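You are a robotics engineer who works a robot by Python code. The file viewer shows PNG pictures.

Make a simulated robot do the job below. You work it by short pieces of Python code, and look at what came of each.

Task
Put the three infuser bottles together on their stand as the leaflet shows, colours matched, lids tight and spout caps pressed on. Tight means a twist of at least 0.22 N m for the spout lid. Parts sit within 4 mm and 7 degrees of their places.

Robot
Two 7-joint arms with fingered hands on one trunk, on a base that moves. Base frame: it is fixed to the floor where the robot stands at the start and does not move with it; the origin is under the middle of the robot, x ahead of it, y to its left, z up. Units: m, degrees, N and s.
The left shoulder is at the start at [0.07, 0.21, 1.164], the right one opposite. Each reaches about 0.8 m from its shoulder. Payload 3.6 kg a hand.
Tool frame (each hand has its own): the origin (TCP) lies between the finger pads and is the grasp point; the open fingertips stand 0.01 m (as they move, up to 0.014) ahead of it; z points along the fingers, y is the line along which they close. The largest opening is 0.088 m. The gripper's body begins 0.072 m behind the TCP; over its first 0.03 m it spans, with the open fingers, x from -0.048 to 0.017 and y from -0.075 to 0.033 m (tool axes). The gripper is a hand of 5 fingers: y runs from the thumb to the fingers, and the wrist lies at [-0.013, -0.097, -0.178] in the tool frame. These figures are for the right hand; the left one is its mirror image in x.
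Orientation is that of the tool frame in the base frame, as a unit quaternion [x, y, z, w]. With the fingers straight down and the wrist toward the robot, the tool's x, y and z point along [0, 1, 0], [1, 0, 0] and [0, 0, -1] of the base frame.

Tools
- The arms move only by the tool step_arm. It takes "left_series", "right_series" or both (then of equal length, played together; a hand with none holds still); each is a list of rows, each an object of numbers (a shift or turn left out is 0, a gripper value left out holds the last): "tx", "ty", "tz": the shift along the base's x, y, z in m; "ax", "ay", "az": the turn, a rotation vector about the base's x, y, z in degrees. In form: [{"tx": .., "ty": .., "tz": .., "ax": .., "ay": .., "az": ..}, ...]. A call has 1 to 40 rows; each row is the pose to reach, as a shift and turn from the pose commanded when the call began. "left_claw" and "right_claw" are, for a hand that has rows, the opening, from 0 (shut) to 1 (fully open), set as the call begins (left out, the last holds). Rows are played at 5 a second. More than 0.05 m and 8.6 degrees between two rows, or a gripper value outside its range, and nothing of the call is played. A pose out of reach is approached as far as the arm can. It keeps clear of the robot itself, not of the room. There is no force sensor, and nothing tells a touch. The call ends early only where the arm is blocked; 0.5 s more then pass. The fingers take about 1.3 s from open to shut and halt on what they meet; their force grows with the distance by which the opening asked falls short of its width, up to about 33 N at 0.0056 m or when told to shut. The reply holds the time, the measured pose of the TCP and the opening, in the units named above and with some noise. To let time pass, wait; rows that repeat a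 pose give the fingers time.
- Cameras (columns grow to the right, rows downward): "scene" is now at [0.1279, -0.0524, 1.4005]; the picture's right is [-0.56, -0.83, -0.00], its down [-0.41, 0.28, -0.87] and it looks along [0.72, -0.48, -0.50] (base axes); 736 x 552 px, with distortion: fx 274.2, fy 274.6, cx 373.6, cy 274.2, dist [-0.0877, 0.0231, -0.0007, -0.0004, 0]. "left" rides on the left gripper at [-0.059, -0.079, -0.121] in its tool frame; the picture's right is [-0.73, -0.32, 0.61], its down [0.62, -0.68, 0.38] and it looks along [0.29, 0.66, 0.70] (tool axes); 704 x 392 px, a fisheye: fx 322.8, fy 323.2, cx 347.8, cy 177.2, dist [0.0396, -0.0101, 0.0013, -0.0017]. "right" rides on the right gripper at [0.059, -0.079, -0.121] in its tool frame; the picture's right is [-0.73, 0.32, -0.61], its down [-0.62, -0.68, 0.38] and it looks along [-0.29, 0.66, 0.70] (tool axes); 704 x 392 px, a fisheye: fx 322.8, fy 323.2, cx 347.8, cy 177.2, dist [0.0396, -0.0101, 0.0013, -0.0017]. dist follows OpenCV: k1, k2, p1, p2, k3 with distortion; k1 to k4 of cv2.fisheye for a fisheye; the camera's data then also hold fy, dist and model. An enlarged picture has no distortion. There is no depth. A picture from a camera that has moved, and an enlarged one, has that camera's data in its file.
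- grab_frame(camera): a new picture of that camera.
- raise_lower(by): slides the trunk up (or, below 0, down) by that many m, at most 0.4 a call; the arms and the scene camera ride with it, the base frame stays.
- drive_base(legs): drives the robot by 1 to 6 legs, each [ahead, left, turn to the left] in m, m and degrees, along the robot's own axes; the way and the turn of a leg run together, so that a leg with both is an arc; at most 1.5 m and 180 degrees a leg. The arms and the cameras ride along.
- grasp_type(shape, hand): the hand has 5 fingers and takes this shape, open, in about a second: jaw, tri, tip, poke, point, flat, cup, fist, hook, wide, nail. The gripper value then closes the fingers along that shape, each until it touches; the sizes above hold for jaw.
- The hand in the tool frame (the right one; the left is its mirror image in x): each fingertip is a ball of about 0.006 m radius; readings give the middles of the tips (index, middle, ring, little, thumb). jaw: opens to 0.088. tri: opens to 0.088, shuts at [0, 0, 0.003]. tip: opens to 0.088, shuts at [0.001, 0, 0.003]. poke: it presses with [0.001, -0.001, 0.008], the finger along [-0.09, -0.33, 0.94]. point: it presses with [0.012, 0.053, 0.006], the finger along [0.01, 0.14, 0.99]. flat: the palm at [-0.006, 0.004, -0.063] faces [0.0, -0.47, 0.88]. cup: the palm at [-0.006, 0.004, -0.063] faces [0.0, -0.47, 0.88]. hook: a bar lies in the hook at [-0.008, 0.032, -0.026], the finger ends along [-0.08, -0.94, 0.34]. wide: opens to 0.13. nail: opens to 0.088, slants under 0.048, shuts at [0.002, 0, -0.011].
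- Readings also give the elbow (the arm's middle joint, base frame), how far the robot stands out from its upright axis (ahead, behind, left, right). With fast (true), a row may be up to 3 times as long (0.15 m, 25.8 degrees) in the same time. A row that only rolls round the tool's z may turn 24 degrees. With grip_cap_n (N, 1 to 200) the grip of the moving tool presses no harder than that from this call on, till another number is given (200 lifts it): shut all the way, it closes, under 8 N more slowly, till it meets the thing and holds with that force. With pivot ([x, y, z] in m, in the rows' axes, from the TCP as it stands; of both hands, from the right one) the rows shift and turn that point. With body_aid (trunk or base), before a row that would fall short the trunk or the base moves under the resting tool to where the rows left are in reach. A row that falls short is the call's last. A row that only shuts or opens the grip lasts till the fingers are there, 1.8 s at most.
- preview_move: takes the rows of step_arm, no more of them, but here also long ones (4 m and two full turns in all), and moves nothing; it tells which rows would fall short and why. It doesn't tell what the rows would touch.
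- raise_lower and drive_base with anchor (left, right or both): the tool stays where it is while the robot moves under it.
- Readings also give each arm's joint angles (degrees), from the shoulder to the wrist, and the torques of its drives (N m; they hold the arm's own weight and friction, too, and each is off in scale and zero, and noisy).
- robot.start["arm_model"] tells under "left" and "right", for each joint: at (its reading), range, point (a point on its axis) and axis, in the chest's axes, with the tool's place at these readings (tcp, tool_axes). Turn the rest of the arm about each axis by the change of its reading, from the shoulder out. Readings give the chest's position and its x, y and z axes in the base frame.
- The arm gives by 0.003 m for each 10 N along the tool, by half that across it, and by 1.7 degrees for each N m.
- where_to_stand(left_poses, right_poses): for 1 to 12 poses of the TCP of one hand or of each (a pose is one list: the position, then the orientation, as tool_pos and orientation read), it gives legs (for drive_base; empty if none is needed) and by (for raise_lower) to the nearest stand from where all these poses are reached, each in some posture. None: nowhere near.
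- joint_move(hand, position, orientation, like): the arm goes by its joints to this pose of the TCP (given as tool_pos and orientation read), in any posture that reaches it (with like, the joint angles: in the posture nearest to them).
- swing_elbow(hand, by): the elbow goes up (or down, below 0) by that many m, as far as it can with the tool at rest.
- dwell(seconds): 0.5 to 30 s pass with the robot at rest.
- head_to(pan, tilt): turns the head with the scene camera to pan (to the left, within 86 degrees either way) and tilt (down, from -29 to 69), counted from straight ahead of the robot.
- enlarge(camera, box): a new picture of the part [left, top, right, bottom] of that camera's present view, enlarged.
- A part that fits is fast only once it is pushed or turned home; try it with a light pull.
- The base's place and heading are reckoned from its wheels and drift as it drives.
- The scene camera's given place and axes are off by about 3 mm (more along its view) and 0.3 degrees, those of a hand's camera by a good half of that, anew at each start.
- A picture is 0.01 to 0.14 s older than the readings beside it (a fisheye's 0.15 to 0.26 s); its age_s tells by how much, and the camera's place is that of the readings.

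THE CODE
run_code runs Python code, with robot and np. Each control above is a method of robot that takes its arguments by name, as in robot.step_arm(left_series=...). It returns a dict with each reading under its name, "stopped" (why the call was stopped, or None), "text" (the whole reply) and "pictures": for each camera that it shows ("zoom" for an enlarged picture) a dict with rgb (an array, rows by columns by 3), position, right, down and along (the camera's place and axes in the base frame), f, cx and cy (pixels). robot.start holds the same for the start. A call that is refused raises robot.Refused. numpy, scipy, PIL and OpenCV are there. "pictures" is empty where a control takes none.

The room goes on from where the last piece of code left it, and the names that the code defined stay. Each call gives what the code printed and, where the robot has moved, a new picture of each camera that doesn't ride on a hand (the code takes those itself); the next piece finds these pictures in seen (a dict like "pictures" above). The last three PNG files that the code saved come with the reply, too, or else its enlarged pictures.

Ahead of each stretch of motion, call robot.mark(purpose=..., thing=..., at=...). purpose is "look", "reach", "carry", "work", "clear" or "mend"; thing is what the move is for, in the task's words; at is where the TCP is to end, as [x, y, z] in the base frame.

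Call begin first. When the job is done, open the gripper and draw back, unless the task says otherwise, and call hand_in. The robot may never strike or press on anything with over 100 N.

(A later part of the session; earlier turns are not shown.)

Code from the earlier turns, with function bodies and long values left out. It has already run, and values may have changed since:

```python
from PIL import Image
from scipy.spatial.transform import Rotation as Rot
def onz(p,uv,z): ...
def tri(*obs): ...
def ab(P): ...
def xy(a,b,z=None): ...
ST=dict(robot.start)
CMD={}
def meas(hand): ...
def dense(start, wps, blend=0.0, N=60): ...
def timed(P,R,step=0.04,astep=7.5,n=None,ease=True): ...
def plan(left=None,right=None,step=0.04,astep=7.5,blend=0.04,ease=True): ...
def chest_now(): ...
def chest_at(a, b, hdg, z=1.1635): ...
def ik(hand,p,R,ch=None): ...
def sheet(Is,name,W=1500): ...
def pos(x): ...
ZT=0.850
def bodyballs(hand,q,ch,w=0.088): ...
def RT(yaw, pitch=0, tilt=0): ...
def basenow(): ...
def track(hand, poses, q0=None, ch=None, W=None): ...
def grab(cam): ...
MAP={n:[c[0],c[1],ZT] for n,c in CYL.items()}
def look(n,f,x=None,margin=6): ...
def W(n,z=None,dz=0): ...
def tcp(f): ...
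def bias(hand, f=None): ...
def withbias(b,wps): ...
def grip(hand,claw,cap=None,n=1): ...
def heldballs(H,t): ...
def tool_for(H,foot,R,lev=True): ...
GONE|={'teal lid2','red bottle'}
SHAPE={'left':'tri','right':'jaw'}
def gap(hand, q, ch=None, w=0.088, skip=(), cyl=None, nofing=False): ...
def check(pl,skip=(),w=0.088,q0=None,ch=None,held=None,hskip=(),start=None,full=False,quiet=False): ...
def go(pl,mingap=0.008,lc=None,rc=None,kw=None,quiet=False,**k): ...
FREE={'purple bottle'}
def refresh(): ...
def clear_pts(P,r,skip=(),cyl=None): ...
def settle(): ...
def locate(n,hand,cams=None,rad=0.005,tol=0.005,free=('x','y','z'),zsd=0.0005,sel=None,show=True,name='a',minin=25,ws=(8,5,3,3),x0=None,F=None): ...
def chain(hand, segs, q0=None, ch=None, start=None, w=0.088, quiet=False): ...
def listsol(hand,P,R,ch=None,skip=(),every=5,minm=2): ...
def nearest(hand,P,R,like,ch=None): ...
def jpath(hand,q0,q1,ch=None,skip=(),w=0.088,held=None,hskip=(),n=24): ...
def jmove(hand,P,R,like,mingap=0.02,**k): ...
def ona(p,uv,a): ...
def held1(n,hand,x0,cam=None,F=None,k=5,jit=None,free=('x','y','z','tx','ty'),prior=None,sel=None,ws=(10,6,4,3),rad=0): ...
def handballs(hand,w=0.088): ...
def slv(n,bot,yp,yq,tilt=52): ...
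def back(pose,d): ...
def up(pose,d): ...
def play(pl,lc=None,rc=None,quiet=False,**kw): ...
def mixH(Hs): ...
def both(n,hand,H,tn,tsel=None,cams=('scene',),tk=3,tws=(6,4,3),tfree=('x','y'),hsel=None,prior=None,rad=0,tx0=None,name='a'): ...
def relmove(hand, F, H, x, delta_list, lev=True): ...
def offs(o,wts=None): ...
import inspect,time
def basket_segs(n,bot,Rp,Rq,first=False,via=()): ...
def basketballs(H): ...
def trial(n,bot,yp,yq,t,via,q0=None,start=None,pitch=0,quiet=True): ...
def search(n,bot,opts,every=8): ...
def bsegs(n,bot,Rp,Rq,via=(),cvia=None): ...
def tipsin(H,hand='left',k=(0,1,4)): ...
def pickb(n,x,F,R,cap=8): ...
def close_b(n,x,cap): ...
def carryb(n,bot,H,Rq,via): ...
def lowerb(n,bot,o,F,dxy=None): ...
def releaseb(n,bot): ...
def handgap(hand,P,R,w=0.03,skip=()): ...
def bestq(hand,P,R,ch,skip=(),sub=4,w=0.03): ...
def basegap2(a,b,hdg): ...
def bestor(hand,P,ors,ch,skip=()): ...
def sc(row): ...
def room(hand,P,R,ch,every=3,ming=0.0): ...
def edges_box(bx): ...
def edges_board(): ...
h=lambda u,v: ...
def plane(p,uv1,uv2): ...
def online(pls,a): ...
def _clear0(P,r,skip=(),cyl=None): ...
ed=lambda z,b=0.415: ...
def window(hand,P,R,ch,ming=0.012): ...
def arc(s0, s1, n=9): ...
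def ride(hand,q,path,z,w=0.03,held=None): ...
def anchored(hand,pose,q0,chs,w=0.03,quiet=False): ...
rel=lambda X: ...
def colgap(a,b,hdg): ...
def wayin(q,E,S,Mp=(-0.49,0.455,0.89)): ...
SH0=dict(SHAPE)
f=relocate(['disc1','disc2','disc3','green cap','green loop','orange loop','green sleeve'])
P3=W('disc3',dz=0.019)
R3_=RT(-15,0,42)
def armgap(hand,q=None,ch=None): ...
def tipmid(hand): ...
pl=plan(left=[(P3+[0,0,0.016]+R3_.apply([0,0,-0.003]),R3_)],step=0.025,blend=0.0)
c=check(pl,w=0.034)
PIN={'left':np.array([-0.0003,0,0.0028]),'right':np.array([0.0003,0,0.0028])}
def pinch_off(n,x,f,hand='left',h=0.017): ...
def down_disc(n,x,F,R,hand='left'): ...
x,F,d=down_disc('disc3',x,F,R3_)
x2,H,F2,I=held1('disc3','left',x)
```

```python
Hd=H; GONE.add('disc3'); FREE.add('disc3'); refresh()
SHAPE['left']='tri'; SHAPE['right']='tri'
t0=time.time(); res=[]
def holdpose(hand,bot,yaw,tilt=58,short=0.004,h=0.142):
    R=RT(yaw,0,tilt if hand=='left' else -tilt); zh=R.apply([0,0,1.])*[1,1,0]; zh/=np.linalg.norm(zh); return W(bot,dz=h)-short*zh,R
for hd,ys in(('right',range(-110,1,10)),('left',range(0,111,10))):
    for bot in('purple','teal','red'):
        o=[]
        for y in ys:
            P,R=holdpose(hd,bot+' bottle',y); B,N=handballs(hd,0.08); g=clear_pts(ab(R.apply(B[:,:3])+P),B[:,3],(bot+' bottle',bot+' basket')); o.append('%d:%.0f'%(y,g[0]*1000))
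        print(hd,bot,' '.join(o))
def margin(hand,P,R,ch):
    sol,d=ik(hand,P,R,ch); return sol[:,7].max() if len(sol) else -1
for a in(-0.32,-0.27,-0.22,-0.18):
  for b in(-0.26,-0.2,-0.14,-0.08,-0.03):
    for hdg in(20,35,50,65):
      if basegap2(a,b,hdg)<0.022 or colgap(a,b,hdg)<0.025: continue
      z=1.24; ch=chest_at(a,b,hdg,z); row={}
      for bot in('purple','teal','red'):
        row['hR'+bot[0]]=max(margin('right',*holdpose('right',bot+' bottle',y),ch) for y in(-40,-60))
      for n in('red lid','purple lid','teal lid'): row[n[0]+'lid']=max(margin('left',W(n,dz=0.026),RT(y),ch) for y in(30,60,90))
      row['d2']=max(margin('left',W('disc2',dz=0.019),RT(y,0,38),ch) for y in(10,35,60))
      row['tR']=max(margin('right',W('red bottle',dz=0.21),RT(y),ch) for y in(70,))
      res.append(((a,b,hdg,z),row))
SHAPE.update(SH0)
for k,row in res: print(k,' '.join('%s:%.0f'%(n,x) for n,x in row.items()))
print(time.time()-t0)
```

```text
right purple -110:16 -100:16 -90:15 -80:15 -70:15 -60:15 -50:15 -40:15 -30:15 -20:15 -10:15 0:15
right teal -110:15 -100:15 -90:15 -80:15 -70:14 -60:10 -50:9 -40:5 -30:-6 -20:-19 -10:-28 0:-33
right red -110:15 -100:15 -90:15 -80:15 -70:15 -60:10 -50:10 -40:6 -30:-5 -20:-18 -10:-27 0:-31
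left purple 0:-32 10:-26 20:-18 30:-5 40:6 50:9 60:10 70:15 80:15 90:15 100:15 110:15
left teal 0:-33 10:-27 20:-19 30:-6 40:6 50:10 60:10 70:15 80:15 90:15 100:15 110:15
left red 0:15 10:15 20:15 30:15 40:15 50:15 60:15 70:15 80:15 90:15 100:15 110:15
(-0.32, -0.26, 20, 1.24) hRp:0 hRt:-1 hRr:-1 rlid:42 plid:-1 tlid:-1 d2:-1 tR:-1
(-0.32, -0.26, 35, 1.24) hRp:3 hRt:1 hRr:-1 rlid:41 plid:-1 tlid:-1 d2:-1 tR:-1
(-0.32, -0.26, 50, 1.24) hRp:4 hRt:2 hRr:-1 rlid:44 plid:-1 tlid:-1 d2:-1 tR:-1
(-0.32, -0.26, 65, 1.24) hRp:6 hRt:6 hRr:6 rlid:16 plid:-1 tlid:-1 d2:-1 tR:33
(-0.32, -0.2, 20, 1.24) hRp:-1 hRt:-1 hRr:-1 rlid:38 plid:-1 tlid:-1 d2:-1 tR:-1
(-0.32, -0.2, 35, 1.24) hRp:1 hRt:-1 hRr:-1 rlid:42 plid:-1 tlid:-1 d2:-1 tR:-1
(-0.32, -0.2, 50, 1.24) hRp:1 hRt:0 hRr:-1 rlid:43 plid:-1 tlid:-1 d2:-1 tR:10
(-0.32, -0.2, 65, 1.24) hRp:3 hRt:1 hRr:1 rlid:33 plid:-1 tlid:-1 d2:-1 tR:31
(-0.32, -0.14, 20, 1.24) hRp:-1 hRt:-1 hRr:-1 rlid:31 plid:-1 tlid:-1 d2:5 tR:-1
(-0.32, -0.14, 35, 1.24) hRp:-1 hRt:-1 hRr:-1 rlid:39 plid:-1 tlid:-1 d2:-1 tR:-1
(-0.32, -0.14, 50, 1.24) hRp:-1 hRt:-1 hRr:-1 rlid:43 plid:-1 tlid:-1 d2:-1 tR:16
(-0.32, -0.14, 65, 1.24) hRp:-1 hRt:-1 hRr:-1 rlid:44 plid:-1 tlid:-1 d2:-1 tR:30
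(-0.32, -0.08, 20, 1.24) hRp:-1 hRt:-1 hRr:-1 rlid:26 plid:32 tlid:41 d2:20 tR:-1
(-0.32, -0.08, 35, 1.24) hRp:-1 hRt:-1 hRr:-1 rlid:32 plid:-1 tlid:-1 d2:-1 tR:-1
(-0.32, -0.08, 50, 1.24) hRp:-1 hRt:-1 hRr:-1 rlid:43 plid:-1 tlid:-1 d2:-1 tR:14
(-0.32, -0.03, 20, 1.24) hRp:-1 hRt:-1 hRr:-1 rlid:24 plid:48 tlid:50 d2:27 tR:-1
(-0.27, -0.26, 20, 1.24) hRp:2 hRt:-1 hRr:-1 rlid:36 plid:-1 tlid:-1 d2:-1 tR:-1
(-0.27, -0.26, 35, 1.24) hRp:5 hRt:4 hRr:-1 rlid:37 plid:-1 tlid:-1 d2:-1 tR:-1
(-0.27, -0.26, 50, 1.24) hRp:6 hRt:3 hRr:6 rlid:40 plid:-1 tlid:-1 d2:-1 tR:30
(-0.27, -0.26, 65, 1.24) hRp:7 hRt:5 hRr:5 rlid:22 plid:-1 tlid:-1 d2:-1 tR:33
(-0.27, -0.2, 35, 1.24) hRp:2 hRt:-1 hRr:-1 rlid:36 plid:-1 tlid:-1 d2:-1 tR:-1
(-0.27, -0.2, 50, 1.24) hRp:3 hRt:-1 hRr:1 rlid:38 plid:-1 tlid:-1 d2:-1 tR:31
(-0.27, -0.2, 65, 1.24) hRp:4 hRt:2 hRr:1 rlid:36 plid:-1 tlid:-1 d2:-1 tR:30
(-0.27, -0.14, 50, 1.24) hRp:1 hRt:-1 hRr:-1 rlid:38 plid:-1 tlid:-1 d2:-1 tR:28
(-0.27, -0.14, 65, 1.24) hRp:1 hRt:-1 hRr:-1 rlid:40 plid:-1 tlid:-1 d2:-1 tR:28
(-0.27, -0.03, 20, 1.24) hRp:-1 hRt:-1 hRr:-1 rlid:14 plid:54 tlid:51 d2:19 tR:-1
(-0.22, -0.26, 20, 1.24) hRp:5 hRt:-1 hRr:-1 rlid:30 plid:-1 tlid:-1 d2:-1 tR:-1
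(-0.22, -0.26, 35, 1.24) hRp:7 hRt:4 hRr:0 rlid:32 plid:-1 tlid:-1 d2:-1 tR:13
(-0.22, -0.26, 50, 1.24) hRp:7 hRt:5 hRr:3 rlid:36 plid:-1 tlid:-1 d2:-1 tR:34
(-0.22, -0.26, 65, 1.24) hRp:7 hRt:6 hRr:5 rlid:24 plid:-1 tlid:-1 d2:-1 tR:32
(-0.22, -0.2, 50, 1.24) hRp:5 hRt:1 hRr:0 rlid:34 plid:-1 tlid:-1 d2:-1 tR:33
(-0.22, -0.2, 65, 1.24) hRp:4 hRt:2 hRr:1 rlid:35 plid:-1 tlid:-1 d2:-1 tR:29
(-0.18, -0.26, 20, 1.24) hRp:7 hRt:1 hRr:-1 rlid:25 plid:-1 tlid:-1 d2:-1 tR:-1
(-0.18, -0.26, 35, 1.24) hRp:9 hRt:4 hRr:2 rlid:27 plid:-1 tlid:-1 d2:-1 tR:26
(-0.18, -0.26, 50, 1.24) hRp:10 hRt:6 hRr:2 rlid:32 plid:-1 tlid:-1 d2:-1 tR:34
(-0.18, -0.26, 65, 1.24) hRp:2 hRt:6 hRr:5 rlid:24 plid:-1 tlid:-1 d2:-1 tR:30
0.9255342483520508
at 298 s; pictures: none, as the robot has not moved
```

```python
t0=time.time(); res=[]
def bq(P,ors,ch,skip=()):
    out=[]
    for y,t in ors:
        r=bestq('left',P,RT(y,0,t),ch,skip,sub=5)
        if r and r[1]>0.015: out.append((r[3][7],y))
    return max(out) if out else (-1,0)
for a in(-0.38,-0.34,-0.30):
  for b in(-0.12,-0.08,-0.04,-0.01):
    for hdg in(-10,0,10,20):
      if basegap2(a,b,hdg)<0.025 or colgap(a,b,hdg)<0.025: continue
      for z in(1.2,1.3):
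        ch=chest_at(a,b,hdg,z); row={}
        for n in('purple lid','teal lid','red lid'): row[n[0]+'lid']=bq(W(n,dz=0.026),[(y,0) for y in((50,75) if n[0]!='r' else (0,30))],ch)
        if row['plid'][0]<5: continue
        row['d2']=bq(W('disc2',dz=0.019),[(y,36) for y in(0,30)],ch)
        row['d1']=bq(W('disc1',dz=0.019),[(y,t) for y,t in((-20,0),(0,10),(10,36))],ch)
        row['p0']=bq(W('purple bottle',dz=0.22),[(y,0) for y in(-30,0)],ch); row['p45']=bq(W('purple bottle',dz=0.22),[(y,0) for y in(45,)],ch)
        row['t36']=bq(W('teal bottle',dz=0.22),[(y,36) for y in(0,30,60)],ch); row['r42']=bq(W('red bottle',dz=0.22),[(y,42) for y in(15,45,75)],ch)
        res.append(((a,b,hdg,z),row))
res.sort(key=lambda r:-min(v[0] for k,v in r[1].items() if k!='p45'))
for k,row in res[:24]: print(k,' '.join('%s:%.0f/%d'%(n,*x) for n,x in row.items()))
print(time.time()-t0)
```

```text
(-0.38, -0.01, 0, 1.2) plid:19/50 tlid:-1/0 rlid:30/0 d2:10/30 d1:16/10 p0:8/-30 p45:-1/0 t36:15/0 r42:14/75
(-0.38, -0.01, 10, 1.2) plid:27/75 tlid:-1/0 rlid:29/0 d2:23/0 d1:12/-20 p0:10/-30 p45:-1/0 t36:21/0 r42:26/45
(-0.34, -0.12, -10, 1.2) plid:34/75 tlid:-1/0 rlid:27/0 d2:24/0 d1:19/-20 p0:11/-30 p45:-1/0 t36:16/0 r42:21/75
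(-0.34, -0.12, 0, 1.2) plid:35/75 tlid:-1/0 rlid:27/0 d2:25/0 d1:20/-20 p0:13/-30 p45:-1/0 t36:23/0 r42:24/75
(-0.34, -0.12, 10, 1.2) plid:23/75 tlid:-1/0 rlid:36/0 d2:27/30 d1:17/-20 p0:18/-30 p45:-1/0 t36:27/30 r42:38/45
(-0.34, -0.08, -10, 1.2) plid:33/50 tlid:-1/0 rlid:28/0 d2:21/0 d1:13/-20 p0:7/-30 p45:-1/0 t36:11/0 r42:14/15
(-0.34, -0.08, 0, 1.2) plid:40/50 tlid:-1/0 rlid:26/0 d2:21/0 d1:17/-20 p0:8/-30 p45:-1/0 t36:21/0 r42:19/15
(-0.34, -0.08, 10, 1.2) plid:36/75 tlid:-1/0 rlid:32/0 d2:23/0 d1:21/-20 p0:12/-30 p45:-1/0 t36:24/0 r42:33/45
(-0.34, -0.08, 20, 1.2) plid:26/75 tlid:-1/0 rlid:36/0 d2:22/0 d1:18/-20 p0:17/-30 p45:-1/0 t36:26/30 r42:44/45
(-0.34, -0.04, -10, 1.2) plid:34/50 tlid:-1/0 rlid:26/0 d2:-1/0 d1:12/-20 p0:-1/0 p45:-1/0 t36:5/0 r42:12/15
(-0.34, -0.04, 0, 1.2) plid:34/50 tlid:-1/0 rlid:26/0 d2:19/0 d1:20/-20 p0:-1/0 p45:-1/0 t36:17/0 r42:18/75
(-0.34, -0.04, 0, 1.3) plid:32/75 tlid:-1/0 rlid:38/0 d2:32/0 d1:25/10 p0:-1/0 p45:-1/0 t36:24/0 r42:23/15
(-0.34, -0.04, 10, 1.2) plid:46/50 tlid:-1/0 rlid:28/0 d2:20/0 d1:18/-20 p0:6/-30 p45:-1/0 t36:25/0 r42:26/45
(-0.34, -0.04, 10, 1.3) plid:25/75 tlid:-1/0 rlid:45/0 d2:29/0 d1:28/10 p0:-1/0 p45:-1/0 t36:35/0 r42:30/45
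(-0.34, -0.04, 20, 1.2) plid:38/50 tlid:-1/0 rlid:34/0 d2:20/0 d1:21/-20 p0:11/-30 p45:-1/0 t36:25/0 r42:40/45
(-0.34, -0.01, -10, 1.2) plid:26/50 tlid:-1/0 rlid:23/30 d2:-1/0 d1:9/10 p0:-1/0 p45:-1/0 t36:-1/0 r42:10/75
(-0.34, -0.01, 0, 1.2) plid:32/50 tlid:-1/0 rlid:26/0 d2:-1/0 d1:14/-20 p0:-1/0 p45:-1/0 t36:14/0 r42:15/15
(-0.34, -0.01, 0, 1.3) plid:39/75 tlid:-1/0 rlid:34/30 d2:26/30 d1:28/-20 p0:-1/0 p45:-1/0 t36:20/0 r42:21/15
(-0.34, -0.01, 10, 1.2) plid:49/50 tlid:-1/0 rlid:27/0 d2:18/0 d1:22/-20 p0:-1/0 p45:-1/0 t36:24/0 r42:22/45
(-0.34, -0.01, 10, 1.3) plid:36/75 tlid:-1/0 rlid:43/0 d2:26/30 d1:29/10 p0:-1/0 p45:-1/0 t36:32/0 r42:27/45
(-0.34, -0.01, 20, 1.2) plid:44/50 tlid:-1/0 rlid:34/0 d2:22/0 d1:15/-20 p0:7/-30 p45:-1/0 t36:30/0 r42:38/45
(-0.34, -0.01, 20, 1.3) plid:23/75 tlid:-1/0 rlid:46/0 d2:24/0 d1:26/10 p0:6/-30 p45:-1/0 t36:35/0 r42:36/45
(-0.3, -0.12, -10, 1.2) plid:37/50 tlid:-1/0 rlid:25/0 d2:24/0 d1:16/-20 p0:-1/0 p45:-1/0 t36:15/0 r42:18/15
(-0.3, -0.12, -10, 1.3) plid:37/75 tlid:-1/0 rlid:35/0 d2:28/30 d1:34/-20 p0:-1/0 p45:-1/0 t36:21/0 r42:27/15
76.15980792045593
at 298 s; pictures: none, as the robot has not moved
```

```python
MAP['disc3']=[*MAP['red bottle'][:2],MAP['red basket'][2]+0.1187-0.0058]; GONE.discard('disc3'); refresh()
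P=W('teal lid',dz=0.026)
for pt,t in((0,0),(-8,0),(0,15),(0,30)):
    print('pitch',pt,'tilt',t,' '.join('%d:%.0f'%(y,handgap('left',P,RT(y,pt,t),0.08,('teal lid',))[0]*1000) for y in range(-45,150,15)))
t0=time.time(); res=[]
for a in(-0.34,-0.30,-0.27):
  for b in(-0.14,-0.08,-0.02):
    for hdg in(-15,0,15):
      if basegap2(a,b,hdg)<0.022 or colgap(a,b,hdg)<0.025: continue
      for z in(1.2,1.28,1.36):
        ch=chest_at(a,b,hdg,z); out=[]
        for y,pt,t in[(y,0,0) for y in(0,15,30,45,90,105,120)]+[(y,0,20) for y in(30,45,60,75)]:
            hg=handgap('left',P,RT(y,pt,t),0.08,('teal lid',))[0]
            if hg<0.012: continue
            r=bestq('left',P,RT(y,pt,t),ch,(),sub=4)
            if r: out.append((min(r[0],hg),y,t,r[1],r[2],np.round(r[3][:8]).astype(int).tolist()))
        if out: res.append((max(out),(a,b,hdg,z)))
res.sort(key=lambda r:-r[0][0])
for o_,k in res[:24]: print(k,'%.0f y%d t%d g%.0f'%(o_[0]*1000,o_[1],o_[2],o_[3]*1000),o_[4:])
GONE.add('disc3'); refresh(); print(time.time()-t0)
```

```text
pitch 0 tilt 0 -45:50 -30:50 -15:39 0:18 15:9 30:17 45:1 60:-5 75:4 90:23 105:47 120:50 135:50
pitch -8 tilt 0 -45:47 -30:47 -15:38 0:25 15:25 30:37 45:27 60:23 75:27 90:37 105:44 120:47 135:47
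pitch 0 tilt 15 -45:44 -30:44 -15:44 0:44 15:34 30:25 45:24 60:-3 75:-20 90:-19 105:1 120:28 135:44
pitch 0 tilt 30 -45:34 -30:34 -15:34 0:34 15:34 30:32 45:28 60:21 75:-15 90:-45 105:-41 120:-10 135:27
(-0.3, -0.02, -15, 1.2) 50 y120 t0 g52 ('red basket', [-29, 111, -47, 73, -78, 43, -58, 36])
(-0.3, -0.02, 0, 1.2) 50 y120 t0 g51 ('purple basket', [86, 18, 115, 69, 53, 38, -127, 32])
(-0.3, -0.02, 0, 1.28) 50 y120 t0 g56 ('purple basket', [68, 19, 111, 57, -112, -43, 58, 36])
(-0.27, -0.02, -15, 1.2) 50 y120 t0 g53 ('red basket', [-23, 113, -49, 82, 95, -46, 130, 34])
(-0.27, -0.02, -15, 1.36) 50 y120 t0 g55 ('purple basket', [44, 28, 112, 54, -86, -45, 56, 35])
(-0.27, -0.02, 0, 1.28) 50 y120 t0 g62 ('purple basket', [70, 12, 110, 66, -109, -41, 54, 35])
(-0.27, -0.02, 0, 1.36) 50 y120 t0 g57 ('teal basket', [58, 18, 112, 48, 67, 41, -110, 35])
(-0.27, -0.08, -15, 1.28) 50 y120 t0 g54 ('purple basket', [66, 32, 117, 57, 67, 43, -121, 30])
(-0.3, -0.02, -15, 1.36) 49 y120 t0 g49 ('red basket', [38, 73, -110, 41, 93, -45, 119, 36])
(-0.34, -0.02, 0, 1.28) 49 y120 t0 g49 ('teal basket', [68, 30, 117, 40, 54, 44, -113, 30])
(-0.27, -0.08, -15, 1.2) 47 y120 t0 g58 ('purple basket', [88, 33, 119, 69, -134, -37, 57, 28])
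(-0.27, -0.02, 0, 1.2) 47 y105 t0 g53 ('red bottle', [90, 12, 117, 84, -106, -27, 19, 30])
(-0.34, -0.02, -15, 1.28) 47 y120 t0 g50 ('purple basket', [56, 44, 119, 46, 75, 44, -127, 28])
(-0.3, -0.08, -15, 1.2) 47 y120 t0 g48 ('purple basket', [86, 39, 119, 59, -135, -40, 59, 28])
(-0.27, -0.02, -15, 1.28) 47 y120 t0 g47 ('red basket', [-33, 96, -29, 71, -101, 53, -47, 28])
(-0.3, -0.02, 0, 1.36) 46 y120 t0 g46 ('teal basket', [55, 26, 113, 33, 62, 44, -103, 31])
(-0.34, -0.02, 0, 1.2) 46 y105 t0 g46 ('purple basket', [85, 24, 115, 65, -113, -33, 28, 32])
(-0.34, -0.02, -15, 1.2) 45 y120 t0 g49 ('red basket', [-39, 107, -41, 60, 112, -43, 109, 27])
(-0.3, -0.08, -15, 1.28) 45 y120 t0 g48 ('purple basket', [64, 40, 120, 45, -120, -45, 65, 27])
(-0.27, -0.08, 0, 1.28) 44 y120 t0 g44 ('teal basket', [73, 19, 118, 48, -134, -45, 75, 29])
(-0.27, -0.08, 0, 1.2) 44 y105 t0 g44 ('teal basket', [89, 13, 118, 70, -125, -32, 42, 29])
(-0.34, -0.08, -15, 1.2) 43 y105 t0 g43 ('teal basket', [84, 46, 121, 54, 53, 34, -142, 26])
(-0.3, -0.02, 15, 1.2) 42 y105 t0 g45 ('teal basket', [90, 3, 122, 66, 46, 31, -134, 25])
(-0.27, -0.02, 15, 1.28) 42 y120 t0 g52 ('teal basket', [76, 2, 117, 52, -137, -42, 75, 25])
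50.962154150009155
at 298 s; pictures: none, as the robot has not moved
```

```python
GONE.discard('disc3'); refresh(); t0=time.time(); res=[]
def bestq2(hand,P,R,ch,skip=(),sub=4,w=0.03,f=lambda s:(s[:,5]<-8)&(s[:,2]<20)):
    sol,d=ik(hand,P,R,ch)
    if len(sol)==0: return None
    sol=sol[(sol[:,7]>5)&f(sol)]; out=[]
    for s in sol[::sub]:
        X,N=bodyballs(hand,s[:7],ch,w); N=np.array(N); k=(N=='fore')|(N=='upper'); g,n,i=clear_pts(ab(X[k,:3]),X[k,3],skip); out.append((min(s[7]/600,g),g,n,s))
    return max(out,key=lambda o:o[0]) if out else None
ors=[(y,pt,t) for y in(0,15,30,45) for pt in(0,-10) for t in(0,15,30) if handgap('left',P,RT(y,pt,t),0.08,('teal lid',))[0]>0.018]; print(ors)
for a in(-0.34,-0.30,-0.27):
  for b in(-0.12,-0.07,-0.02):
    for hdg in(-15,0,15):
      if basegap2(a,b,hdg)<0.022 or colgap(a,b,hdg)<0.025: continue
      for z in(1.2,1.28,1.36):
        ch=chest_at(a,b,hdg,z); out=[]
        for y,pt,t in ors:
            r=bestq2('left',P,RT(y,pt,t),ch)
            if r: out.append((r[0],y,pt,t,r[1],r[2],np.round(r[3][:8]).astype(int).tolist()))
        if out: res.append((max(out),(a,b,hdg,z),max([o for o in out if o[2]==0],default=None)))
res.sort(key=lambda r:-r[0][0])
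for o_,k,o0 in res[:30]: print(k,'%.0f y%d p%d t%d g%.0f'%(o_[0]*1000,o_[1],o_[2],o_[3],o_[4]*1000),o_[5:], ('| p0: %.0f y%d t%d'%(o0[0]*1000,o0[1],o0[3]) if o0 else ''))
GONE.add('disc3'); refresh(); print(time.time()-t0)
```

```text
[(0, 0, 15), (0, 0, 30), (0, -10, 0), (0, -10, 15), (0, -10, 30), (15, 0, 15), (15, 0, 30), (15, -10, 0), (15, -10, 15), (15, -10, 30), (30, 0, 15), (30, 0, 30), (30, -10, 0), (30, -10, 15), (30, -10, 30), (45, 0, 15), (45, 0, 30), (45, -10, 0), (45, -10, 15), (45, -10, 30)]
(-0.27, -0.02, 15, 1.2) 66 y45 p-10 t30 g70 ('red bottle', [35, 74, -49, 62, 114, -41, 4, 40]) | p0: 61 y15 t15
(-0.27, -0.07, 0, 1.2) 66 y45 p-10 t30 g67 ('red bottle', [-25, 79, 7, 59, 124, -40, -2, 40]) | p0: 61 y30 t30
(-0.27, -0.07, 15, 1.2) 64 y45 p-10 t30 g68 ('red bottle', [53, 66, -66, 51, 115, -43, 3, 38]) | p0: 59 y45 t30
(-0.27, -0.12, 0, 1.2) 62 y45 p-10 t30 g64 ('red bottle', [20, 76, -32, 48, 119, -44, -1, 37]) | p0: 57 y30 t30
(-0.27, -0.02, 15, 1.28) 61 y45 p-10 t30 g61 ('red bottle', [30, 62, -42, 47, 114, -41, -9, 40]) | p0: 59 y15 t15
(-0.3, -0.02, 15, 1.2) 59 y45 p-10 t30 g59 ('red bottle', [51, 71, -67, 49, 126, -45, -7, 36]) | p0: 54 y30 t30
(-0.27, -0.02, 0, 1.28) 59 y30 p0 t30 g64 ('red bottle', [-18, 64, 9, 48, 129, -45, -36, 35]) | p0: 59 y30 t30
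(-0.27, -0.07, 0, 1.28) 58 y45 p-10 t30 g58 ('red basket', [3, 67, -13, 43, 119, -42, -13, 39]) | p0: 56 y30 t30
(-0.3, -0.07, 0, 1.2) 54 y45 p-10 t30 g54 ('red bottle', [2, 76, -13, 45, 124, -48, -10, 33]) | p0: 52 y45 t30
(-0.27, -0.07, 15, 1.28) 54 y45 p0 t30 g54 ('red bottle', [39, 61, -59, 49, 121, -24, -7, 43]) | p0: 54 y45 t30
(-0.27, -0.02, 0, 1.2) 53 y30 p-10 t15 g53 ('red basket', [80, 96, -111, 68, 128, -37, -15, 36]) | p0: 50 y30 t15
(-0.3, -0.07, 15, 1.2) 53 y45 p0 t30 g53 ('red bottle', [48, 68, -62, 52, 117, -32, 1, 47]) | p0: 53 y45 t30
(-0.27, -0.12, 0, 1.28) 52 y45 p0 t30 g52 ('red bottle', [12, 68, -30, 46, 129, -25, -13, 35]) | p0: 52 y45 t30
(-0.3, -0.12, 0, 1.2) 51 y45 p0 t30 g51 ('red bottle', [12, 77, -28, 49, 126, -31, -5, 38]) | p0: 51 y45 t30
(-0.3, -0.12, 15, 1.2) 50 y45 p0 t30 g50 ('red bottle', [61, 57, -74, 36, 123, -34, -5, 34]) | p0: 50 y45 t30
(-0.3, -0.02, 0, 1.2) 48 y15 p0 t15 g48 ('red basket', [-30, 76, 19, 53, 124, -50, -41, 31]) | p0: 48 y15 t15
(-0.3, -0.02, 15, 1.28) 47 y45 p0 t30 g47 ('red bottle', [27, 62, -40, 46, 121, -31, -16, 43]) | p0: 47 y45 t30
(-0.27, -0.02, -15, 1.2) 46 y15 p-10 t15 g46 ('disc3', [-17, 103, -77, 55, -135, -53, -83, 28]) | p0: 44 y15 t15
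(-0.27, -0.12, -15, 1.2) 43 y45 p0 t30 g43 ('red basket', [32, 100, -98, 62, -134, -26, -65, 30]) | p0: 43 y45 t30
(-0.3, -0.07, 0, 1.28) 43 y45 p0 t30 g43 ('red bottle', [0, 67, -14, 42, 132, -31, -23, 32]) | p0: 43 y45 t30
(-0.3, -0.02, 0, 1.28) 43 y45 p0 t30 g43 ('red bottle', [-23, 64, 12, 52, 125, -32, -21, 39]) | p0: 43 y45 t30
(-0.27, -0.07, -15, 1.2) 43 y30 p0 t30 g43 ('red basket', [17, 98, -100, 53, -127, -50, -74, 31]) | p0: 43 y30 t30
(-0.27, -0.02, -15, 1.28) 42 y15 p-10 t0 g42 ('red basket', [-37, 100, -55, 63, -125, -29, -101, 29]) | p0: 42 y15 t15
(-0.27, -0.02, -15, 1.36) 42 y0 p-10 t0 g42 ('red basket', [18, 75, -110, 32, -138, -43, -101, 26]) | p0: 29 y30 t15
(-0.27, -0.02, 15, 1.36) 42 y45 p0 t30 g42 ('red bottle', [25, 50, -33, 33, 124, -30, -32, 31]) | p0: 42 y45 t30
(-0.3, -0.07, 15, 1.28) 42 y45 p0 t30 g42 ('red bottle', [44, 54, -55, 30, 127, -33, -21, 28]) | p0: 42 y45 t30
(-0.27, -0.02, 0, 1.36) 41 y45 p0 t30 g41 ('red bottle', [-9, 56, -2, 41, 133, -30, -36, 31]) | p0: 41 y45 t30
(-0.34, -0.02, 15, 1.2) 41 y45 p0 t30 g41 ('red bottle', [50, 70, -69, 44, 136, -36, -17, 28]) | p0: 41 y45 t30
(-0.27, -0.12, -15, 1.28) 40 y45 p0 t30 g47 ('red bottle', [-38, 65, 19, 46, 140, -28, -25, 24]) | p0: 40 y45 t30
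(-0.3, -0.07, -15, 1.2) 37 y45 p0 t30 g40 ('red bottle', [128, 125, -124, 57, 109, -43, -9, 22]) | p0: 37 y45 t30
13.854952335357666
at 298 s; pictures: none, as the robot has not moved
```

```python
SHAPE['left']='tip'; SHAPE['right']='jaw'
S2_=(-0.32,-0.10,12); S_=basenow(); zc=ST['chest position'][2]; path=arc(S_,S2_,25); print(min(basegap2(*s) for s in path),min(colgap(*s) for s in path),zc)
hb=heldballs(Hd,'disc'); cur=CMD['left']; bz=CMD['left'][0]-meas('left')[0]
for Mp in((-0.49,0.452,0.892),(-0.52,0.465,0.89),(-0.45,0.43,0.897)):
  M=(xy(*Mp),R3_); print('--',Mp)
  q,st,w=chain('left',[('out',[up(cur,0.019),(xy(-0.66,0.508,0.888),R3_),(xy(-0.56,0.49,0.888),R3_),M],(),hb)],w=0.01)
  for z in(zc,1.24):
    q1=anchored('left',M,q['left'],[chest_at(*S_,zz) for zz in np.linspace(zc,z,6)],w=0.01,quiet=True)
    q1=anchored('left',M,q1,[chest_at(*s,z) for s in path],w=0.01)
    print('right',ride('right',np.array(ST['right_joint angles']),path,z,0.088))
    top=tool_for(Hd,W('red basket',dz=0.1187+0.008),RT(45,0,42))
    chain('left',[('carry',[(xy(-0.40,0.405,0.905),R3_),(xy(-0.27,0.35,0.97),RT(-5,0,42)),(xy(-0.17,0.32,1.10),RT(5,0,42)),(xy(-0.02,0.29,1.15),RT(15,0,42)),up(top,0.03),top],(),hb)],q0={'left':q1},start=M,ch=chest_at(*S2_,z),w=0.01)
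```

```text
0.058655474462938326 0.03103702122292891 1.1759
-- (-0.49, 0.452, 0.892)
  out      left rows 9 gap 18 mm table/thumb row 0 | margin 17 j4 row 8 | miss 0.0001 | end q [-4, 55, -14, 127, 29, -49, 85] elbow [-0.06  0.31  0.99] | held gap 18 orange loop eye row 7
  anchored gap 24 shelf/wrist at 10/25 | margin 9 j2 | miss 0.0001 | end q [50, -14, -58, 58, 49, -45, 39] elbow [-0.15  0.17  1.  ]
right (0.01313931253757645, 'rack', 'finger', 15)
  carry    left rows 24 gap -16 mm purple bottle/fore row 8 | margin 0 j6 row 21 | miss 0.0001 | end q [-9, 60, 49, 105, 79, -79, 42] elbow [ 0.17 -0.14  1.04] | held gap 8 red basket row 23
  anchored gap 24 shelf/wrist at 9/25 | margin 6 j2 | miss 0.0001 | end q [48, -17, -61, 46, 55, -35, 29] elbow [-0.16  0.16  1.06]
right (0.01313931253757645, 'rack', 'finger', 15)
  carry    left rows 24 gap 0 mm purple bottle/fore row 7 | margin 8 j6 row 21 | miss 0.0001 | end q [-17, 55, 48, 106, 78, -70, 37] elbow [ 0.15 -0.16  1.08] | held gap 8 red basket row 23
-- (-0.52, 0.465, 0.89)
  out      left rows 8 gap 18 mm table/thumb row 0 | margin 22 j4 row 7 | miss 0.0001 | end q [5, 50, -19, 122, 29, -52, 82] elbow [-0.09  0.32  0.97] | held gap 19 orange loop eye row 7
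  anchored gap 24 shelf/wrist at 11/25 | margin 1 j2 | miss 0.0001 | end q [54, -22, -57, 43, 52, -41, 34] elbow [-0.19  0.18  1.03]
right (0.01313931253757645, 'rack', 'finger', 15)
  carry    left rows 25 gap -16 mm purple bottle/fore row 8 | margin 0 j6 row 12 | miss 0.0001 | end q [-9, 60, 49, 105, 79, -79, 42] elbow [ 0.17 -0.14  1.04] | held gap 8 red basket row 24
  anchored gap 20 shelf/fore at 24/25 | margin 1 j2 | miss 0.0514 | end q [67, -22, -107, 29, 109, -16, 28] elbow [-0.19  0.19  1.13]
right (0.01313931253757645, 'rack', 'finger', 15)
  carry    left rows 25 gap 18 mm red basket/thumb row 24 | margin 0 j3 row 9 | miss 0.0544 | end q [151, 119, -129, 106, 84, -62, 39] elbow [ 0.16 -0.18  1.12] | held gap 8 red basket row 24
-- (-0.45, 0.43, 0.897)
  out      left rows 10 gap -4 mm purple bottle/upper row 9 | margin 10 j4 row 9 | miss 0.0001 | end q [-21, 61, -2, 134, 28, -44, 89] elbow [-0.02  0.29  1.03] | held gap 20 orange loop eye row 7
  anchored gap -15 green sleeve/upper at 5/25 | margin 10 j4 | miss 0.0001 | end q [47, -5, -58, 73, 47, -50, 44] elbow [-0.1   0.16  0.98]
right (0.01313931253757645, 'rack', 'finger', 15)
  carry    left rows 23 gap -16 mm purple bottle/fore row 6 | margin 0 j6 row 20 | miss 0.0001 | end q [-9, 60, 49, 105, 79, -79, 42] elbow [ 0.17 -0.14  1.04] | held gap 8 red basket row 22
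  anchored gap -17 purple bottle/upper at 4/25 | margin 17 j2 | miss 0.0001 | end q [44, -6, -61, 64, 50, -41, 37] elbow [-0.11  0.15  1.03]
right (0.01313931253757645, 'rack', 'finger', 15)
  carry    left rows 23 gap 1 mm purple bottle/fore row 6 | margin 8 j6 row 20 | miss 0.0001 | end q [-17, 55, 48, 106, 78, -70, 37] elbow [ 0.15 -0.16  1.08] | held gap 8 red basket row 22
at 298 s; pictures: none, as the robot has not moved
```

```python
M=(xy(-0.49,0.452,0.892),R3_)
q,st,w=chain('left',[('out',[up(cur,0.019),(xy(-0.66,0.508,0.888),R3_),(xy(-0.56,0.49,0.888),R3_),M],(),hb)],w=0.01)
z=1.22; ch2=chest_at(*S2_,z)
q1=anchored('left',M,q['left'],[chest_at(*S_,zz) for zz in np.linspace(zc,z,6)],w=0.01)
q1=anchored('left',M,q1,[chest_at(*s,z) for s in path],w=0.01)
for Np in((-0.33,0.355,0.96),(-0.29,0.33,1.0)):
  Nn=(xy(*Np),RT(-10,0,42)); qn,st,w=chain('left',[('toN',[(xy(-0.40,0.405,0.905),R3_),Nn],(),hb)],q0={'left':q1},start=M,ch=ch2,w=0.01)
  for tgt in((xy(-0.1,0.31,1.16),RT(0,0,42)),tool_for(Hd,W('red basket',dz=0.1187+0.03),RT(40,0,42))):
    sol,d=ik('left',*tgt,ch2); sol=sol[(sol[:,7]>12)&(sol[:,5]<0)&(sol[:,2]<0)]
    for s in sol[::6]: print(np.round(s[:8]).astype(int).tolist(),end=' '); jpath('left',qn['left'],s[:7],ch2,w=0.01,held=hb)
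cp,cR=chest_now(); pr,Rr0=CMD['right']
for d_ in((-0.10,0,0.05),(-0.12,-0.03,0.06)):
    c=check(plan(right=[(pr+cR@np.array(d_),Rr0)])); print(ride('right',c['right'],path,z,0.088),ride('right',c['right'],[S_],zc,0.088))
```

```text
out      left rows 9 gap 18 mm table/thumb row 0 | margin 17 j4 row 8 | miss 0.0001 | end q [-4, 55, -14, 127, 29, -49, 85] elbow [-0.06  0.31  0.99] | held gap 18 orange loop eye row 7
  anchored gap 24 shelf/wrist at 0/6 | margin 17 j4 | miss 0.0001 | end q [-5, 51, -17, 121, 25, -43, 83] elbow [-0.07  0.29  1.02]
  anchored gap 24 shelf/wrist at 9/25 | margin 7 j2 | miss 0.0001 | end q [48, -16, -60, 50, 52, -39, 33] elbow [-0.16  0.17  1.04]
  toN      left rows 7 gap 14 mm purple bottle/fore row 6 | margin 10 j2 row 0 | miss 0.0001 | end q [36, 19, -54, 109, 44, -59, 56] elbow [0.02 0.09 0.99] | held gap 20 orange loop eye row 0
[52, 60, -31, 126, 87, -67, 59, 14] joint path gap -31 purple basket/fore at 0.35; tool a -0.33..-0.10 b 0.31..0.37 z 0.96..1.16 held 34 shelf
[81, 71, -67, 126, 94, -50, 59, 18] joint path gap -30 purple basket/fore at 0.26; tool a -0.33..-0.10 b 0.31..0.36 z 0.96..1.16 held 40 shelf
[128, 70, -120, 126, 105, -34, 54, 18] joint path gap -33 purple basket/fore at 0.22; tool a -0.33..-0.10 b 0.31..0.35 z 0.96..1.16 held 55 shelf
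[153, 115, -126, 102, 91, -67, 34, 14] joint path gap -38 purple bottle neck/fore at 0.13; tool a -0.33..0.27 b 0.22..0.41 z 0.96..1.15 held 30 red basket
[119, 108, -106, 102, 104, -53, 32, 28] joint path gap -45 purple basket/fore at 0.17; tool a -0.33..0.26 b 0.22..0.39 z 0.95..1.12 held 26 red basket
[74, 108, -75, 102, 120, -39, 25, 39] joint path gap -49 purple basket/fore at 0.26; tool a -0.33..0.26 b 0.22..0.37 z 0.93..1.12 held 3 red basket
[40, 114, -54, 102, 145, -29, 8, 19] joint path gap -57 purple bottle neck/fore at 0.30; tool a -0.33..0.26 b 0.22..0.35 z 0.91..1.12 held -10 teal bottle
  toN      left rows 8 gap -0 mm purple bottle/fore row 7 | margin 10 j2 row 0 | miss 0.0001 | end q [37, 27, -49, 120, 49, -64, 58] elbow [0.05 0.08 1.01] | held gap 20 orange loop eye row 0
[52, 60, -31, 126, 87, -67, 59, 14] joint path gap -17 purple basket/fore at 0.22; tool a -0.29..-0.10 b 0.31..0.34 z 1.00..1.16 held 52 shelf
[81, 71, -67, 126, 94, -50, 59, 18] joint path gap -18 purple basket/fore at 0.17; tool a -0.29..-0.10 b 0.31..0.33 z 1.00..1.16 held 59 shelf
[128, 70, -120, 126, 105, -34, 54, 18] joint path gap -19 purple basket/fore at 0.17; tool a -0.29..-0.10 b 0.31..0.33 z 1.00..1.16 held 74 shelf
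[153, 115, -126, 102, 91, -67, 34, 14] joint path gap -23 purple basket/fore at 0.09; tool a -0.29..0.26 b 0.22..0.38 z 0.99..1.15 held 26 shelf
[119, 108, -106, 102, 104, -53, 32, 28] joint path gap -26 purple basket/fore at 0.13; tool a -0.29..0.26 b 0.22..0.37 z 0.99..1.12 held 29 red basket
[74, 108, -75, 102, 120, -39, 25, 39] joint path gap -30 purple basket/fore at 0.17; tool a -0.29..0.26 b 0.22..0.34 z 0.97..1.12 held 6 red basket
[40, 114, -54, 102, 145, -29, 8, 19] joint path gap -41 purple basket/fore at 0.22; tool a -0.29..0.26 b 0.22..0.33 z 0.95..1.12 held -16 teal bottle
right rows 5 gap 162 mm steprack/finger row 0 | margin 6 j6 row 4 | miss 0.0001 | end q [66, 130, -33, 123, 121, -75, 7] elbow [-0.65 -0.41  1.27]
(0.07928638149294688, 'rack', 'finger', 19) (0.22524292197702173, 'steprack', 'finger', 0)
right rows 5 gap 163 mm steprack/finger row 0 | margin 3 j6 row 4 | miss 0.0001 | end q [69, 132, -35, 118, 123, -78, 0] elbow [-0.63 -0.42  1.27]
(0.07057268519546654, 'rack', 'finger', 20) (0.24868993585636218, 'steprack', 'finger', 0)
at 298 s; pictures: none, as the robot has not moved
```

```python
K=(xy(-0.43,0.41,0.905),R3_)
qk,st,w=chain('left',[('toK',[K],(),hb)],q0={'left':q1},start=M,ch=ch2,w=0.01)
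sol,d=ik('left',*K,ch2); sol=sol[(sol[:,7]>2)&(sol[:,5]<0)]
top=tool_for(Hd,W('red basket',dz=0.1187+0.008),RT(40,0,42))
for s in sol[::2]:
    g=gap('left',s[:7],ch2,0.01); print(np.round(s[:8]).astype(int).tolist(),np.round(ab(s[8:]),2),'%.0f'%(g[0]*1000),g[1:])
    if s[8+2]>1.14 and s[7]>8: chain('left',[('carry',[(xy(-0.30,0.345,0.99),RT(-12,0,42)),(xy(-0.20,0.32,1.11),RT(-5,0,42)),(xy(-0.02,0.29,1.15),RT(10,0,42)),up(top,0.03),top],(),hb)],q0={'left':s[:7]},start=K,ch=ch2,w=0.01)
```

```text
toK      left rows 3 gap 25 mm shelf/wrist row 0 | margin 11 j2 row 0 | miss 0.0000 | end q [42, 0, -60, 78, 46, -47, 44] elbow [-0.08  0.14  1.  ] | held gap 21 orange loop eye row 0
[23, -21, -26, 78, 26, -65, 15, 2] [-0.19  0.08  0.97] 36 ('shelf', np.str_('wrist'))
[25, -17, -30, 78, 29, -63, 19, 6] [-0.17  0.08  0.97] 36 ('shelf', np.str_('wrist'))
[27, -14, -35, 78, 32, -61, 23, 9] [-0.16  0.09  0.97] 36 ('shelf', np.str_('wrist'))
[29, -11, -39, 78, 35, -59, 26, 12] [-0.14  0.1   0.97] 36 ('shelf', np.str_('wrist'))
[31, -8, -43, 78, 38, -57, 30, 15] [-0.13  0.11  0.97] 36 ('shelf', np.str_('wrist'))
[34, -6, -48, 78, 40, -54, 34, 17] [-0.11  0.12  0.98] 36 ('shelf', np.str_('wrist'))
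[37, -4, -52, 78, 43, -52, 37, 19] [-0.1   0.12  0.99] 36 ('shelf', np.str_('wrist'))
[40, -1, -57, 78, 45, -49, 41, 22] [-0.09  0.13  1.  ] 36 ('shelf', np.str_('wrist'))
[43, 1, -61, 78, 47, -46, 44, 24] [-0.08  0.14  1.01] 36 ('shelf', np.str_('wrist'))
[46, 2, -66, 78, 49, -43, 48, 25] [-0.07  0.15  1.02] 36 ('purple bottle', np.str_('upper'))
[50, 3, -71, 78, 51, -40, 52, 26] [-0.06  0.16  1.03] 23 ('purple bottle', np.str_('upper'))
[53, 5, -76, 78, 53, -37, 56, 28] [-0.05  0.17  1.04] 13 ('purple bottle', np.str_('upper'))
[57, 5, -81, 78, 54, -34, 60, 28] [-0.05  0.18  1.06] 6 ('purple bottle', np.str_('upper'))
[61, 6, -86, 78, 55, -31, 64, 29] [-0.04  0.19  1.07] 1 ('purple bottle neck', np.str_('upper'))
[64, 6, -91, 78, 56, -28, 68, 29] [-0.04  0.19  1.09] -2 ('purple basket', np.str_('upper'))
[68, 5, -96, 78, 56, -25, 73, 28] [-0.04  0.2   1.1 ] 1 ('purple basket', np.str_('upper'))
[72, 5, -102, 78, 56, -22, 78, 28] [-0.04  0.21  1.12] 11 ('purple basket', np.str_('upper'))
[75, 4, -107, 78, 54, -18, 85, 27] [-0.04  0.21  1.13] 24 ('purple basket', np.str_('upper'))
[79, 3, -111, 78, 51, -15, 93, 26] [-0.05  0.22  1.15] 35 ('shelf', np.str_('wrist'))
  carry    left rows 22 gap 18 mm red basket/thumb row 21 | margin 14 j4 row 10 | miss 0.0001 | end q [122, 109, -111, 102, 102, -51, 31] elbow [ 0.18 -0.2   1.17] | held gap 8 red basket row 21
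[82, 1, -116, 78, 46, -12, 103, 24] [-0.05  0.22  1.16] 35 ('shelf', np.str_('wrist'))
  carry    left rows 22 gap 18 mm red basket/thumb row 21 | margin 11 j3 row 11 | miss 0.0001 | end q [146, 114, -125, 102, 93, -61, 33] elbow [ 0.18 -0.18  1.12] | held gap 8 red basket row 21
[85, 0, -121, 78, 35, -10, 119, 23] [-0.06  0.23  1.18] 35 ('shelf', np.str_('wrist'))
  carry    left rows 22 gap 18 mm red basket/thumb row 21 | margin 0 j3 row 12 | miss 0.0001 | end q [155, 117, -129, 102, 89, -66, 33] elbow [ 0.17 -0.17  1.1 ] | held gap 8 red basket row 21
[88, -2, -126, 78, 18, -8, 141, 21] [-0.07  0.23  1.19] 35 ('shelf', np.str_('wrist'))
  carry    left rows 22 gap 18 mm red basket/thumb row 21 | margin 0 j3 row 12 | miss 0.0001 | end q [155, 117, -129, 102, 89, -66, 33] elbow [ 0.17 -0.17  1.1 ] | held gap 8 red basket row 21
[91, -5, -130, 78, -5, -8, 168, 4] [-0.08  0.23  1.21] 35 ('shelf', np.str_('wrist'))
[95, -9, -137, 78, -34, -10, -155, 10] [-0.1   0.23  1.23] 35 ('shelf', np.str_('wrist'))
  carry    left rows 22 gap 18 mm red basket/thumb row 21 | margin 0 j3 row 8 | miss 0.0069 | end q [149, 115, -126, 102, -88, 62, -147] elbow [ 0.17 -0.18  1.12] | held gap 8 red basket row 21
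[98, -11, -141, 78, -45, -12, -139, 6] [-0.11  0.23  1.24] 35 ('shelf', np.str_('wrist'))
at 298 s; pictures: none, as the robot has not moved
```

```python
for SD_,z in(((-0.39,-0.12,5),1.29),):
    path=arc(S_,SD_,25); print(min(basegap2(*s) for s in path),min(colgap(*s) for s in path)); ch2=chest_at(*SD_,z)
    print('right',ride('right',np.array(ST['right_joint angles']),path,z,0.088))
    q1=anchored('left',M,q['left'],[chest_at(*S_,zz) for zz in np.linspace(zc,z,6)],w=0.01)
    q1=anchored('left',M,q1,[chest_at(*s,z) for s in path],w=0.01)
    via=[(xy(-0.40,0.40,0.91),R3_),(xy(-0.29,0.345,0.99),RT(-12,0,42)),(xy(-0.20,0.32,1.11),RT(-5,0,42)),(xy(-0.02,0.29,1.15),RT(10,0,42))]
    for yq in(30,55):
        top=tool_for(Hd,W('red basket',dz=0.1187+0.008),RT(yq,0,42))
        chain('left',[('carry',via+[up(top,0.03),top],(),hb)],q0={'left':q1},start=M,ch=ch2,w=0.01)
    sol,d=ik('left',*K,ch2); sol=sol[(sol[:,7]>2)&(sol[:,5]<0)]
    for s in sol[::3]:
        g=gap('left',s[:7],ch2,0.01); print(np.round(s[:8]).astype(int).tolist(),np.round(ab(s[8:]),2),'%.0f'%(g[0]*1000),g[1:])
        if s[8+2]>1.1 and s[7]>8: chain('left',[('carry',via[1:]+[up(top,0.03),top],(),hb)],q0={'left':s[:7]},start=K,ch=ch2,w=0.01)
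```

```text
0.05337821984684994 0.03103702122292891
right (-0.005607221354527119, 'rack', 'finger', 21)
  anchored gap 24 shelf/wrist at 0/6 | margin 17 j4 | miss 0.0001 | end q [-6, 45, -21, 110, 20, -33, 80] elbow [-0.08  0.27  1.07]
  anchored gap 24 shelf/wrist at 1/25 | margin 24 j2 | miss 0.0000 | end q [46, 1, -63, 52, 68, -31, 22] elbow [-0.18  0.16  1.09]
  carry    left rows 24 gap 18 mm red basket/thumb row 23 | margin 0 j5 row 23 | miss 0.0001 | end q [55, 102, -80, 70, 164, -47, -27] elbow [ 0.13 -0.12  1.31] | held gap 8 red basket row 23
  carry    left rows 24 gap 18 mm red basket/thumb row 23 | margin 16 j5 row 23 | miss 0.0001 | end q [52, 112, -81, 93, 148, -14, 5] elbow [ 0.12 -0.16  1.35] | held gap 8 red basket row 23
[19, -15, -8, 76, 32, -64, -2, 8] [-0.24  0.06  1.02] 37 ('shelf', np.str_('wrist'))
[20, -10, -15, 76, 37, -61, 3, 13] [-0.22  0.06  1.02] 36 ('shelf', np.str_('wrist'))
[22, -4, -22, 76, 41, -58, 8, 19] [-0.2   0.07  1.02] 36 ('shelf', np.str_('wrist'))
[24, 1, -29, 76, 45, -54, 13, 24] [-0.17  0.08  1.02] 36 ('shelf', np.str_('wrist'))
[27, 5, -36, 76, 49, -50, 18, 28] [-0.15  0.09  1.03] 36 ('shelf', np.str_('wrist'))
[30, 9, -44, 76, 53, -45, 23, 32] [-0.13  0.1   1.04] 36 ('shelf', np.str_('wrist'))
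[35, 13, -52, 76, 56, -40, 28, 36] [-0.11  0.11  1.05] 36 ('shelf', np.str_('wrist'))
[39, 16, -60, 76, 60, -36, 33, 39] [-0.1   0.13  1.07] 36 ('shelf', np.str_('wrist'))
[44, 18, -69, 76, 62, -31, 38, 41] [-0.08  0.14  1.08] 36 ('shelf', np.str_('wrist'))
[50, 20, -78, 76, 65, -26, 43, 43] [-0.08  0.15  1.1 ] 36 ('shelf', np.str_('wrist'))
  carry    left rows 22 gap 12 mm purple basket/fore row 3 | margin 19 j4 row 9 | miss 0.0001 | end q [61, 112, -86, 93, 134, -16, 16] elbow [ 0.12 -0.17  1.33] | held gap 8 red basket row 21
[56, 21, -87, 76, 66, -20, 49, 44] [-0.07  0.17  1.12] 36 ('shelf', np.str_('wrist'))
  carry    left rows 22 gap 17 mm purple basket/fore row 3 | margin 19 j4 row 9 | miss 0.0001 | end q [69, 112, -90, 93, 125, -19, 22] elbow [ 0.12 -0.18  1.32] | held gap 8 red basket row 21
[61, 20, -96, 76, 66, -15, 57, 43] [-0.07  0.18  1.14] 35 ('shelf', np.str_('wrist'))
  carry    left rows 22 gap 18 mm red basket/thumb row 21 | margin 19 j4 row 9 | miss 0.0001 | end q [79, 112, -96, 93, 117, -22, 28] elbow [ 0.11 -0.18  1.3 ] | held gap 8 red basket row 21
[67, 19, -105, 76, 62, -10, 68, 42] [-0.07  0.19  1.17] 35 ('shelf', np.str_('wrist'))
  carry    left rows 22 gap 18 mm red basket/thumb row 21 | margin 19 j4 row 9 | miss 0.0001 | end q [93, 113, -104, 93, 107, -27, 33] elbow [ 0.11 -0.19  1.28] | held gap 8 red basket row 21
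[72, 18, -114, 76, 44, -6, 93, 33] [-0.08  0.2   1.19] 35 ('shelf', np.str_('wrist'))
  carry    left rows 22 gap 18 mm red basket/thumb row 21 | margin 0 j3 row 9 | miss 0.0001 | end q [138, 122, -122, 93, 83, -50, 36] elbow [ 0.09 -0.18  1.17] | held gap 8 red basket row 21
[77, 15, -123, 76, -20, -4, 164, 8] [-0.09  0.22  1.21] 35 ('shelf', np.str_('wrist'))
  carry    left rows 22 gap 18 mm red basket/thumb row 21 | margin 0 j3 row 9 | miss 0.0001 | end q [138, 122, -122, 93, 83, -50, 36] elbow [ 0.09 -0.18  1.17] | held gap 8 red basket row 21
[83, 11, -134, 76, -61, -9, -145, 13] [-0.11  0.23  1.23] 35 ('shelf', np.str_('wrist'))
  carry    left rows 22 gap 18 mm red basket/thumb row 21 | margin 0 j3 row 6 | miss 0.0081 | end q [138, 122, -122, 93, -97, 50, -144] elbow [ 0.09 -0.18  1.17] | held gap 8 red basket row 21
[87, 7, -141, 76, -66, -15, -133, 6] [-0.13  0.23  1.25] 35 ('shelf', np.str_('fore'))
[19, -18, -3, 76, 29, -66, -6, 5] [-0.26  0.06  1.02] 37 ('shelf', np.str_('wrist'))
at 298 s; pictures: none, as the robot has not moved
```

```python
for bot,yqs in(('purple',(-20,0,20)),('teal',(10,30,45))):
  for yq in yqs:
    top=tool_for(Hd,W(bot+' basket',dz=0.1187+0.008),RT(yq,0,42)); print(bot,yq,end='')
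    v=[(xy(-0.40,0.40,0.91),R3_),(xy(-0.29,0.345,0.99),RT(-12,0,42)),(xy(-0.20,0.32,1.115),RT(-8,0,42))]+([(xy(-0.02,0.29,1.15),RT(yq/2,0,42))] if bot!='purple' else [])
    qq,st,w=chain('left',[('carry',v+[up(top,0.03),top],(),hb)],q0={'left':q1},start=M,ch=ch2,w=0.01)
    ps=timed(*dense(M,v+[up(top,0.03),top],0.02),0.04); print('      arm gap',min(armgap('left',t_[0],ch2) for t_ in track('left',ps,q1,ch2)))
cp,cR=chest_now(); pr,Rr0=CMD['right']
for d_,yw in(((-0.08,0.08,0.0),0),((-0.08,0.10,-0.02),15),((-0.07,0.12,-0.02),25)):
    c=check(plan(right=[(pr+cR@np.array(d_),Rot.from_euler('z',yw,degrees=True)*Rr0)])); print(ride('right',c['right'],path,z,0.088),ride('right',c['right'],arc(SD_,S2_),1.2,0.088))
```

```text
purple -20  carry    left rows 19 gap 18 mm purple basket/thumb row 18 | margin 9 j5 row 17 | miss 0.0001 | end q [28, 99, -48, 97, 155, -60, -38] elbow [ 0.13 -0.09  1.32] | held gap 8 purple basket row 18
      arm gap (19, 'purple basket', np.str_('fore'))
purple 0  carry    left rows 19 gap 18 mm purple basket/thumb row 18 | margin 5 j5 row 18 | miss 0.0001 | end q [43, 108, -67, 109, 159, -38, -30] elbow [ 0.12 -0.13  1.35] | held gap 8 purple basket row 18
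      arm gap (19, 'purple basket', np.str_('fore'))
purple 20  carry    left rows 19 gap 18 mm purple basket/thumb row 18 | margin 16 j4 row 13 | miss 0.0001 | end q [56, 114, -80, 122, 140, -18, -3] elbow [ 0.11 -0.17  1.35] | held gap 8 purple basket row 18
      arm gap (19, 'purple basket', np.str_('fore'))
teal 10  carry    left rows 22 gap 18 mm teal basket/thumb row 21 | margin 1 j5 row 21 | miss 0.0001 | end q [48, 105, -73, 88, 163, -48, -34] elbow [ 0.13 -0.13  1.33] | held gap 8 teal basket row 21
      arm gap (19, 'purple basket', np.str_('fore'))
teal 30  carry    left rows 22 gap 18 mm teal basket/thumb row 21 | margin 15 j5 row 21 | miss 0.0001 | end q [63, 113, -86, 104, 149, -26, -11] elbow [ 0.11 -0.18  1.33] | held gap 8 teal basket row 21
      arm gap (19, 'purple basket', np.str_('fore'))
teal 45  carry    left rows 22 gap 18 mm teal basket/thumb row 21 | margin 17 j4 row 13 | miss 0.0001 | end q [55, 117, -83, 114, 118, -9, 30] elbow [ 0.1  -0.19  1.36] | held gap 8 teal basket row 21
      arm gap (19, 'purple basket', np.str_('fore'))
right rows 5 gap 158 mm steprack/finger row 0 | margin 4 j4 row 4 | miss 0.0001 | end q [61, 128, -29, 140, 114, -65, 27] elbow [-0.66 -0.41  1.28]
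(0.10219936615552982, 'rack', 'finger', 21) (0.0714939954878949, 'board', 'thumb', 8)
right rows 5 gap 139 mm steprack/finger row 4 | margin 3 j4 row 4 | miss 0.0001 | end q [65, 124, -35, 141, 118, -63, 13] elbow [-0.68 -0.41  1.27]
(0.11987304063571609, 'rack', 'finger', 19) (0.052337791765895425, 'board', 'thumb', 8)
right rows 5 gap 139 mm steprack/finger row 4 | margin 4 j4 row 4 | miss 0.0001 | end q [63, 118, -33, 140, 120, -64, 7] elbow [-0.71 -0.39  1.26]
(0.13162862202269493, 'rack', 'finger', 17) (0.05048492365761899, 'board', 'thumb', 8)
at 298 s; pictures: none, as the robot has not moved
```

```python
Sg=grab('scene'); Rg_=grab('right'); sheet([Image.fromarray(Sg['rgb']),Image.fromarray(Rg_['rgb'])],'a')
print(f['position'],Sg['position'])
X,e=tri((f,(573,214)),(Sg,(656,97))); print('top left',ab(X),e)
X,e=tri((f,(508,307)),(Sg,(539,262))); print('foot back left',ab(X),e)
print(ab(onz(f,(541,366),ZT)))
```

```text
[ 0.3014 -0.6905  1.6125] [ 0.3005 -0.6928  1.3825]
top left [-0.8856  0.4542  1.2433] [0.0009, 0.0009]
foot back left [-0.9019  0.4684  0.8336] [0.0013, 0.0013]
[-0.9081  0.2559  0.8499]
at 298 s; pictures: a.png
```

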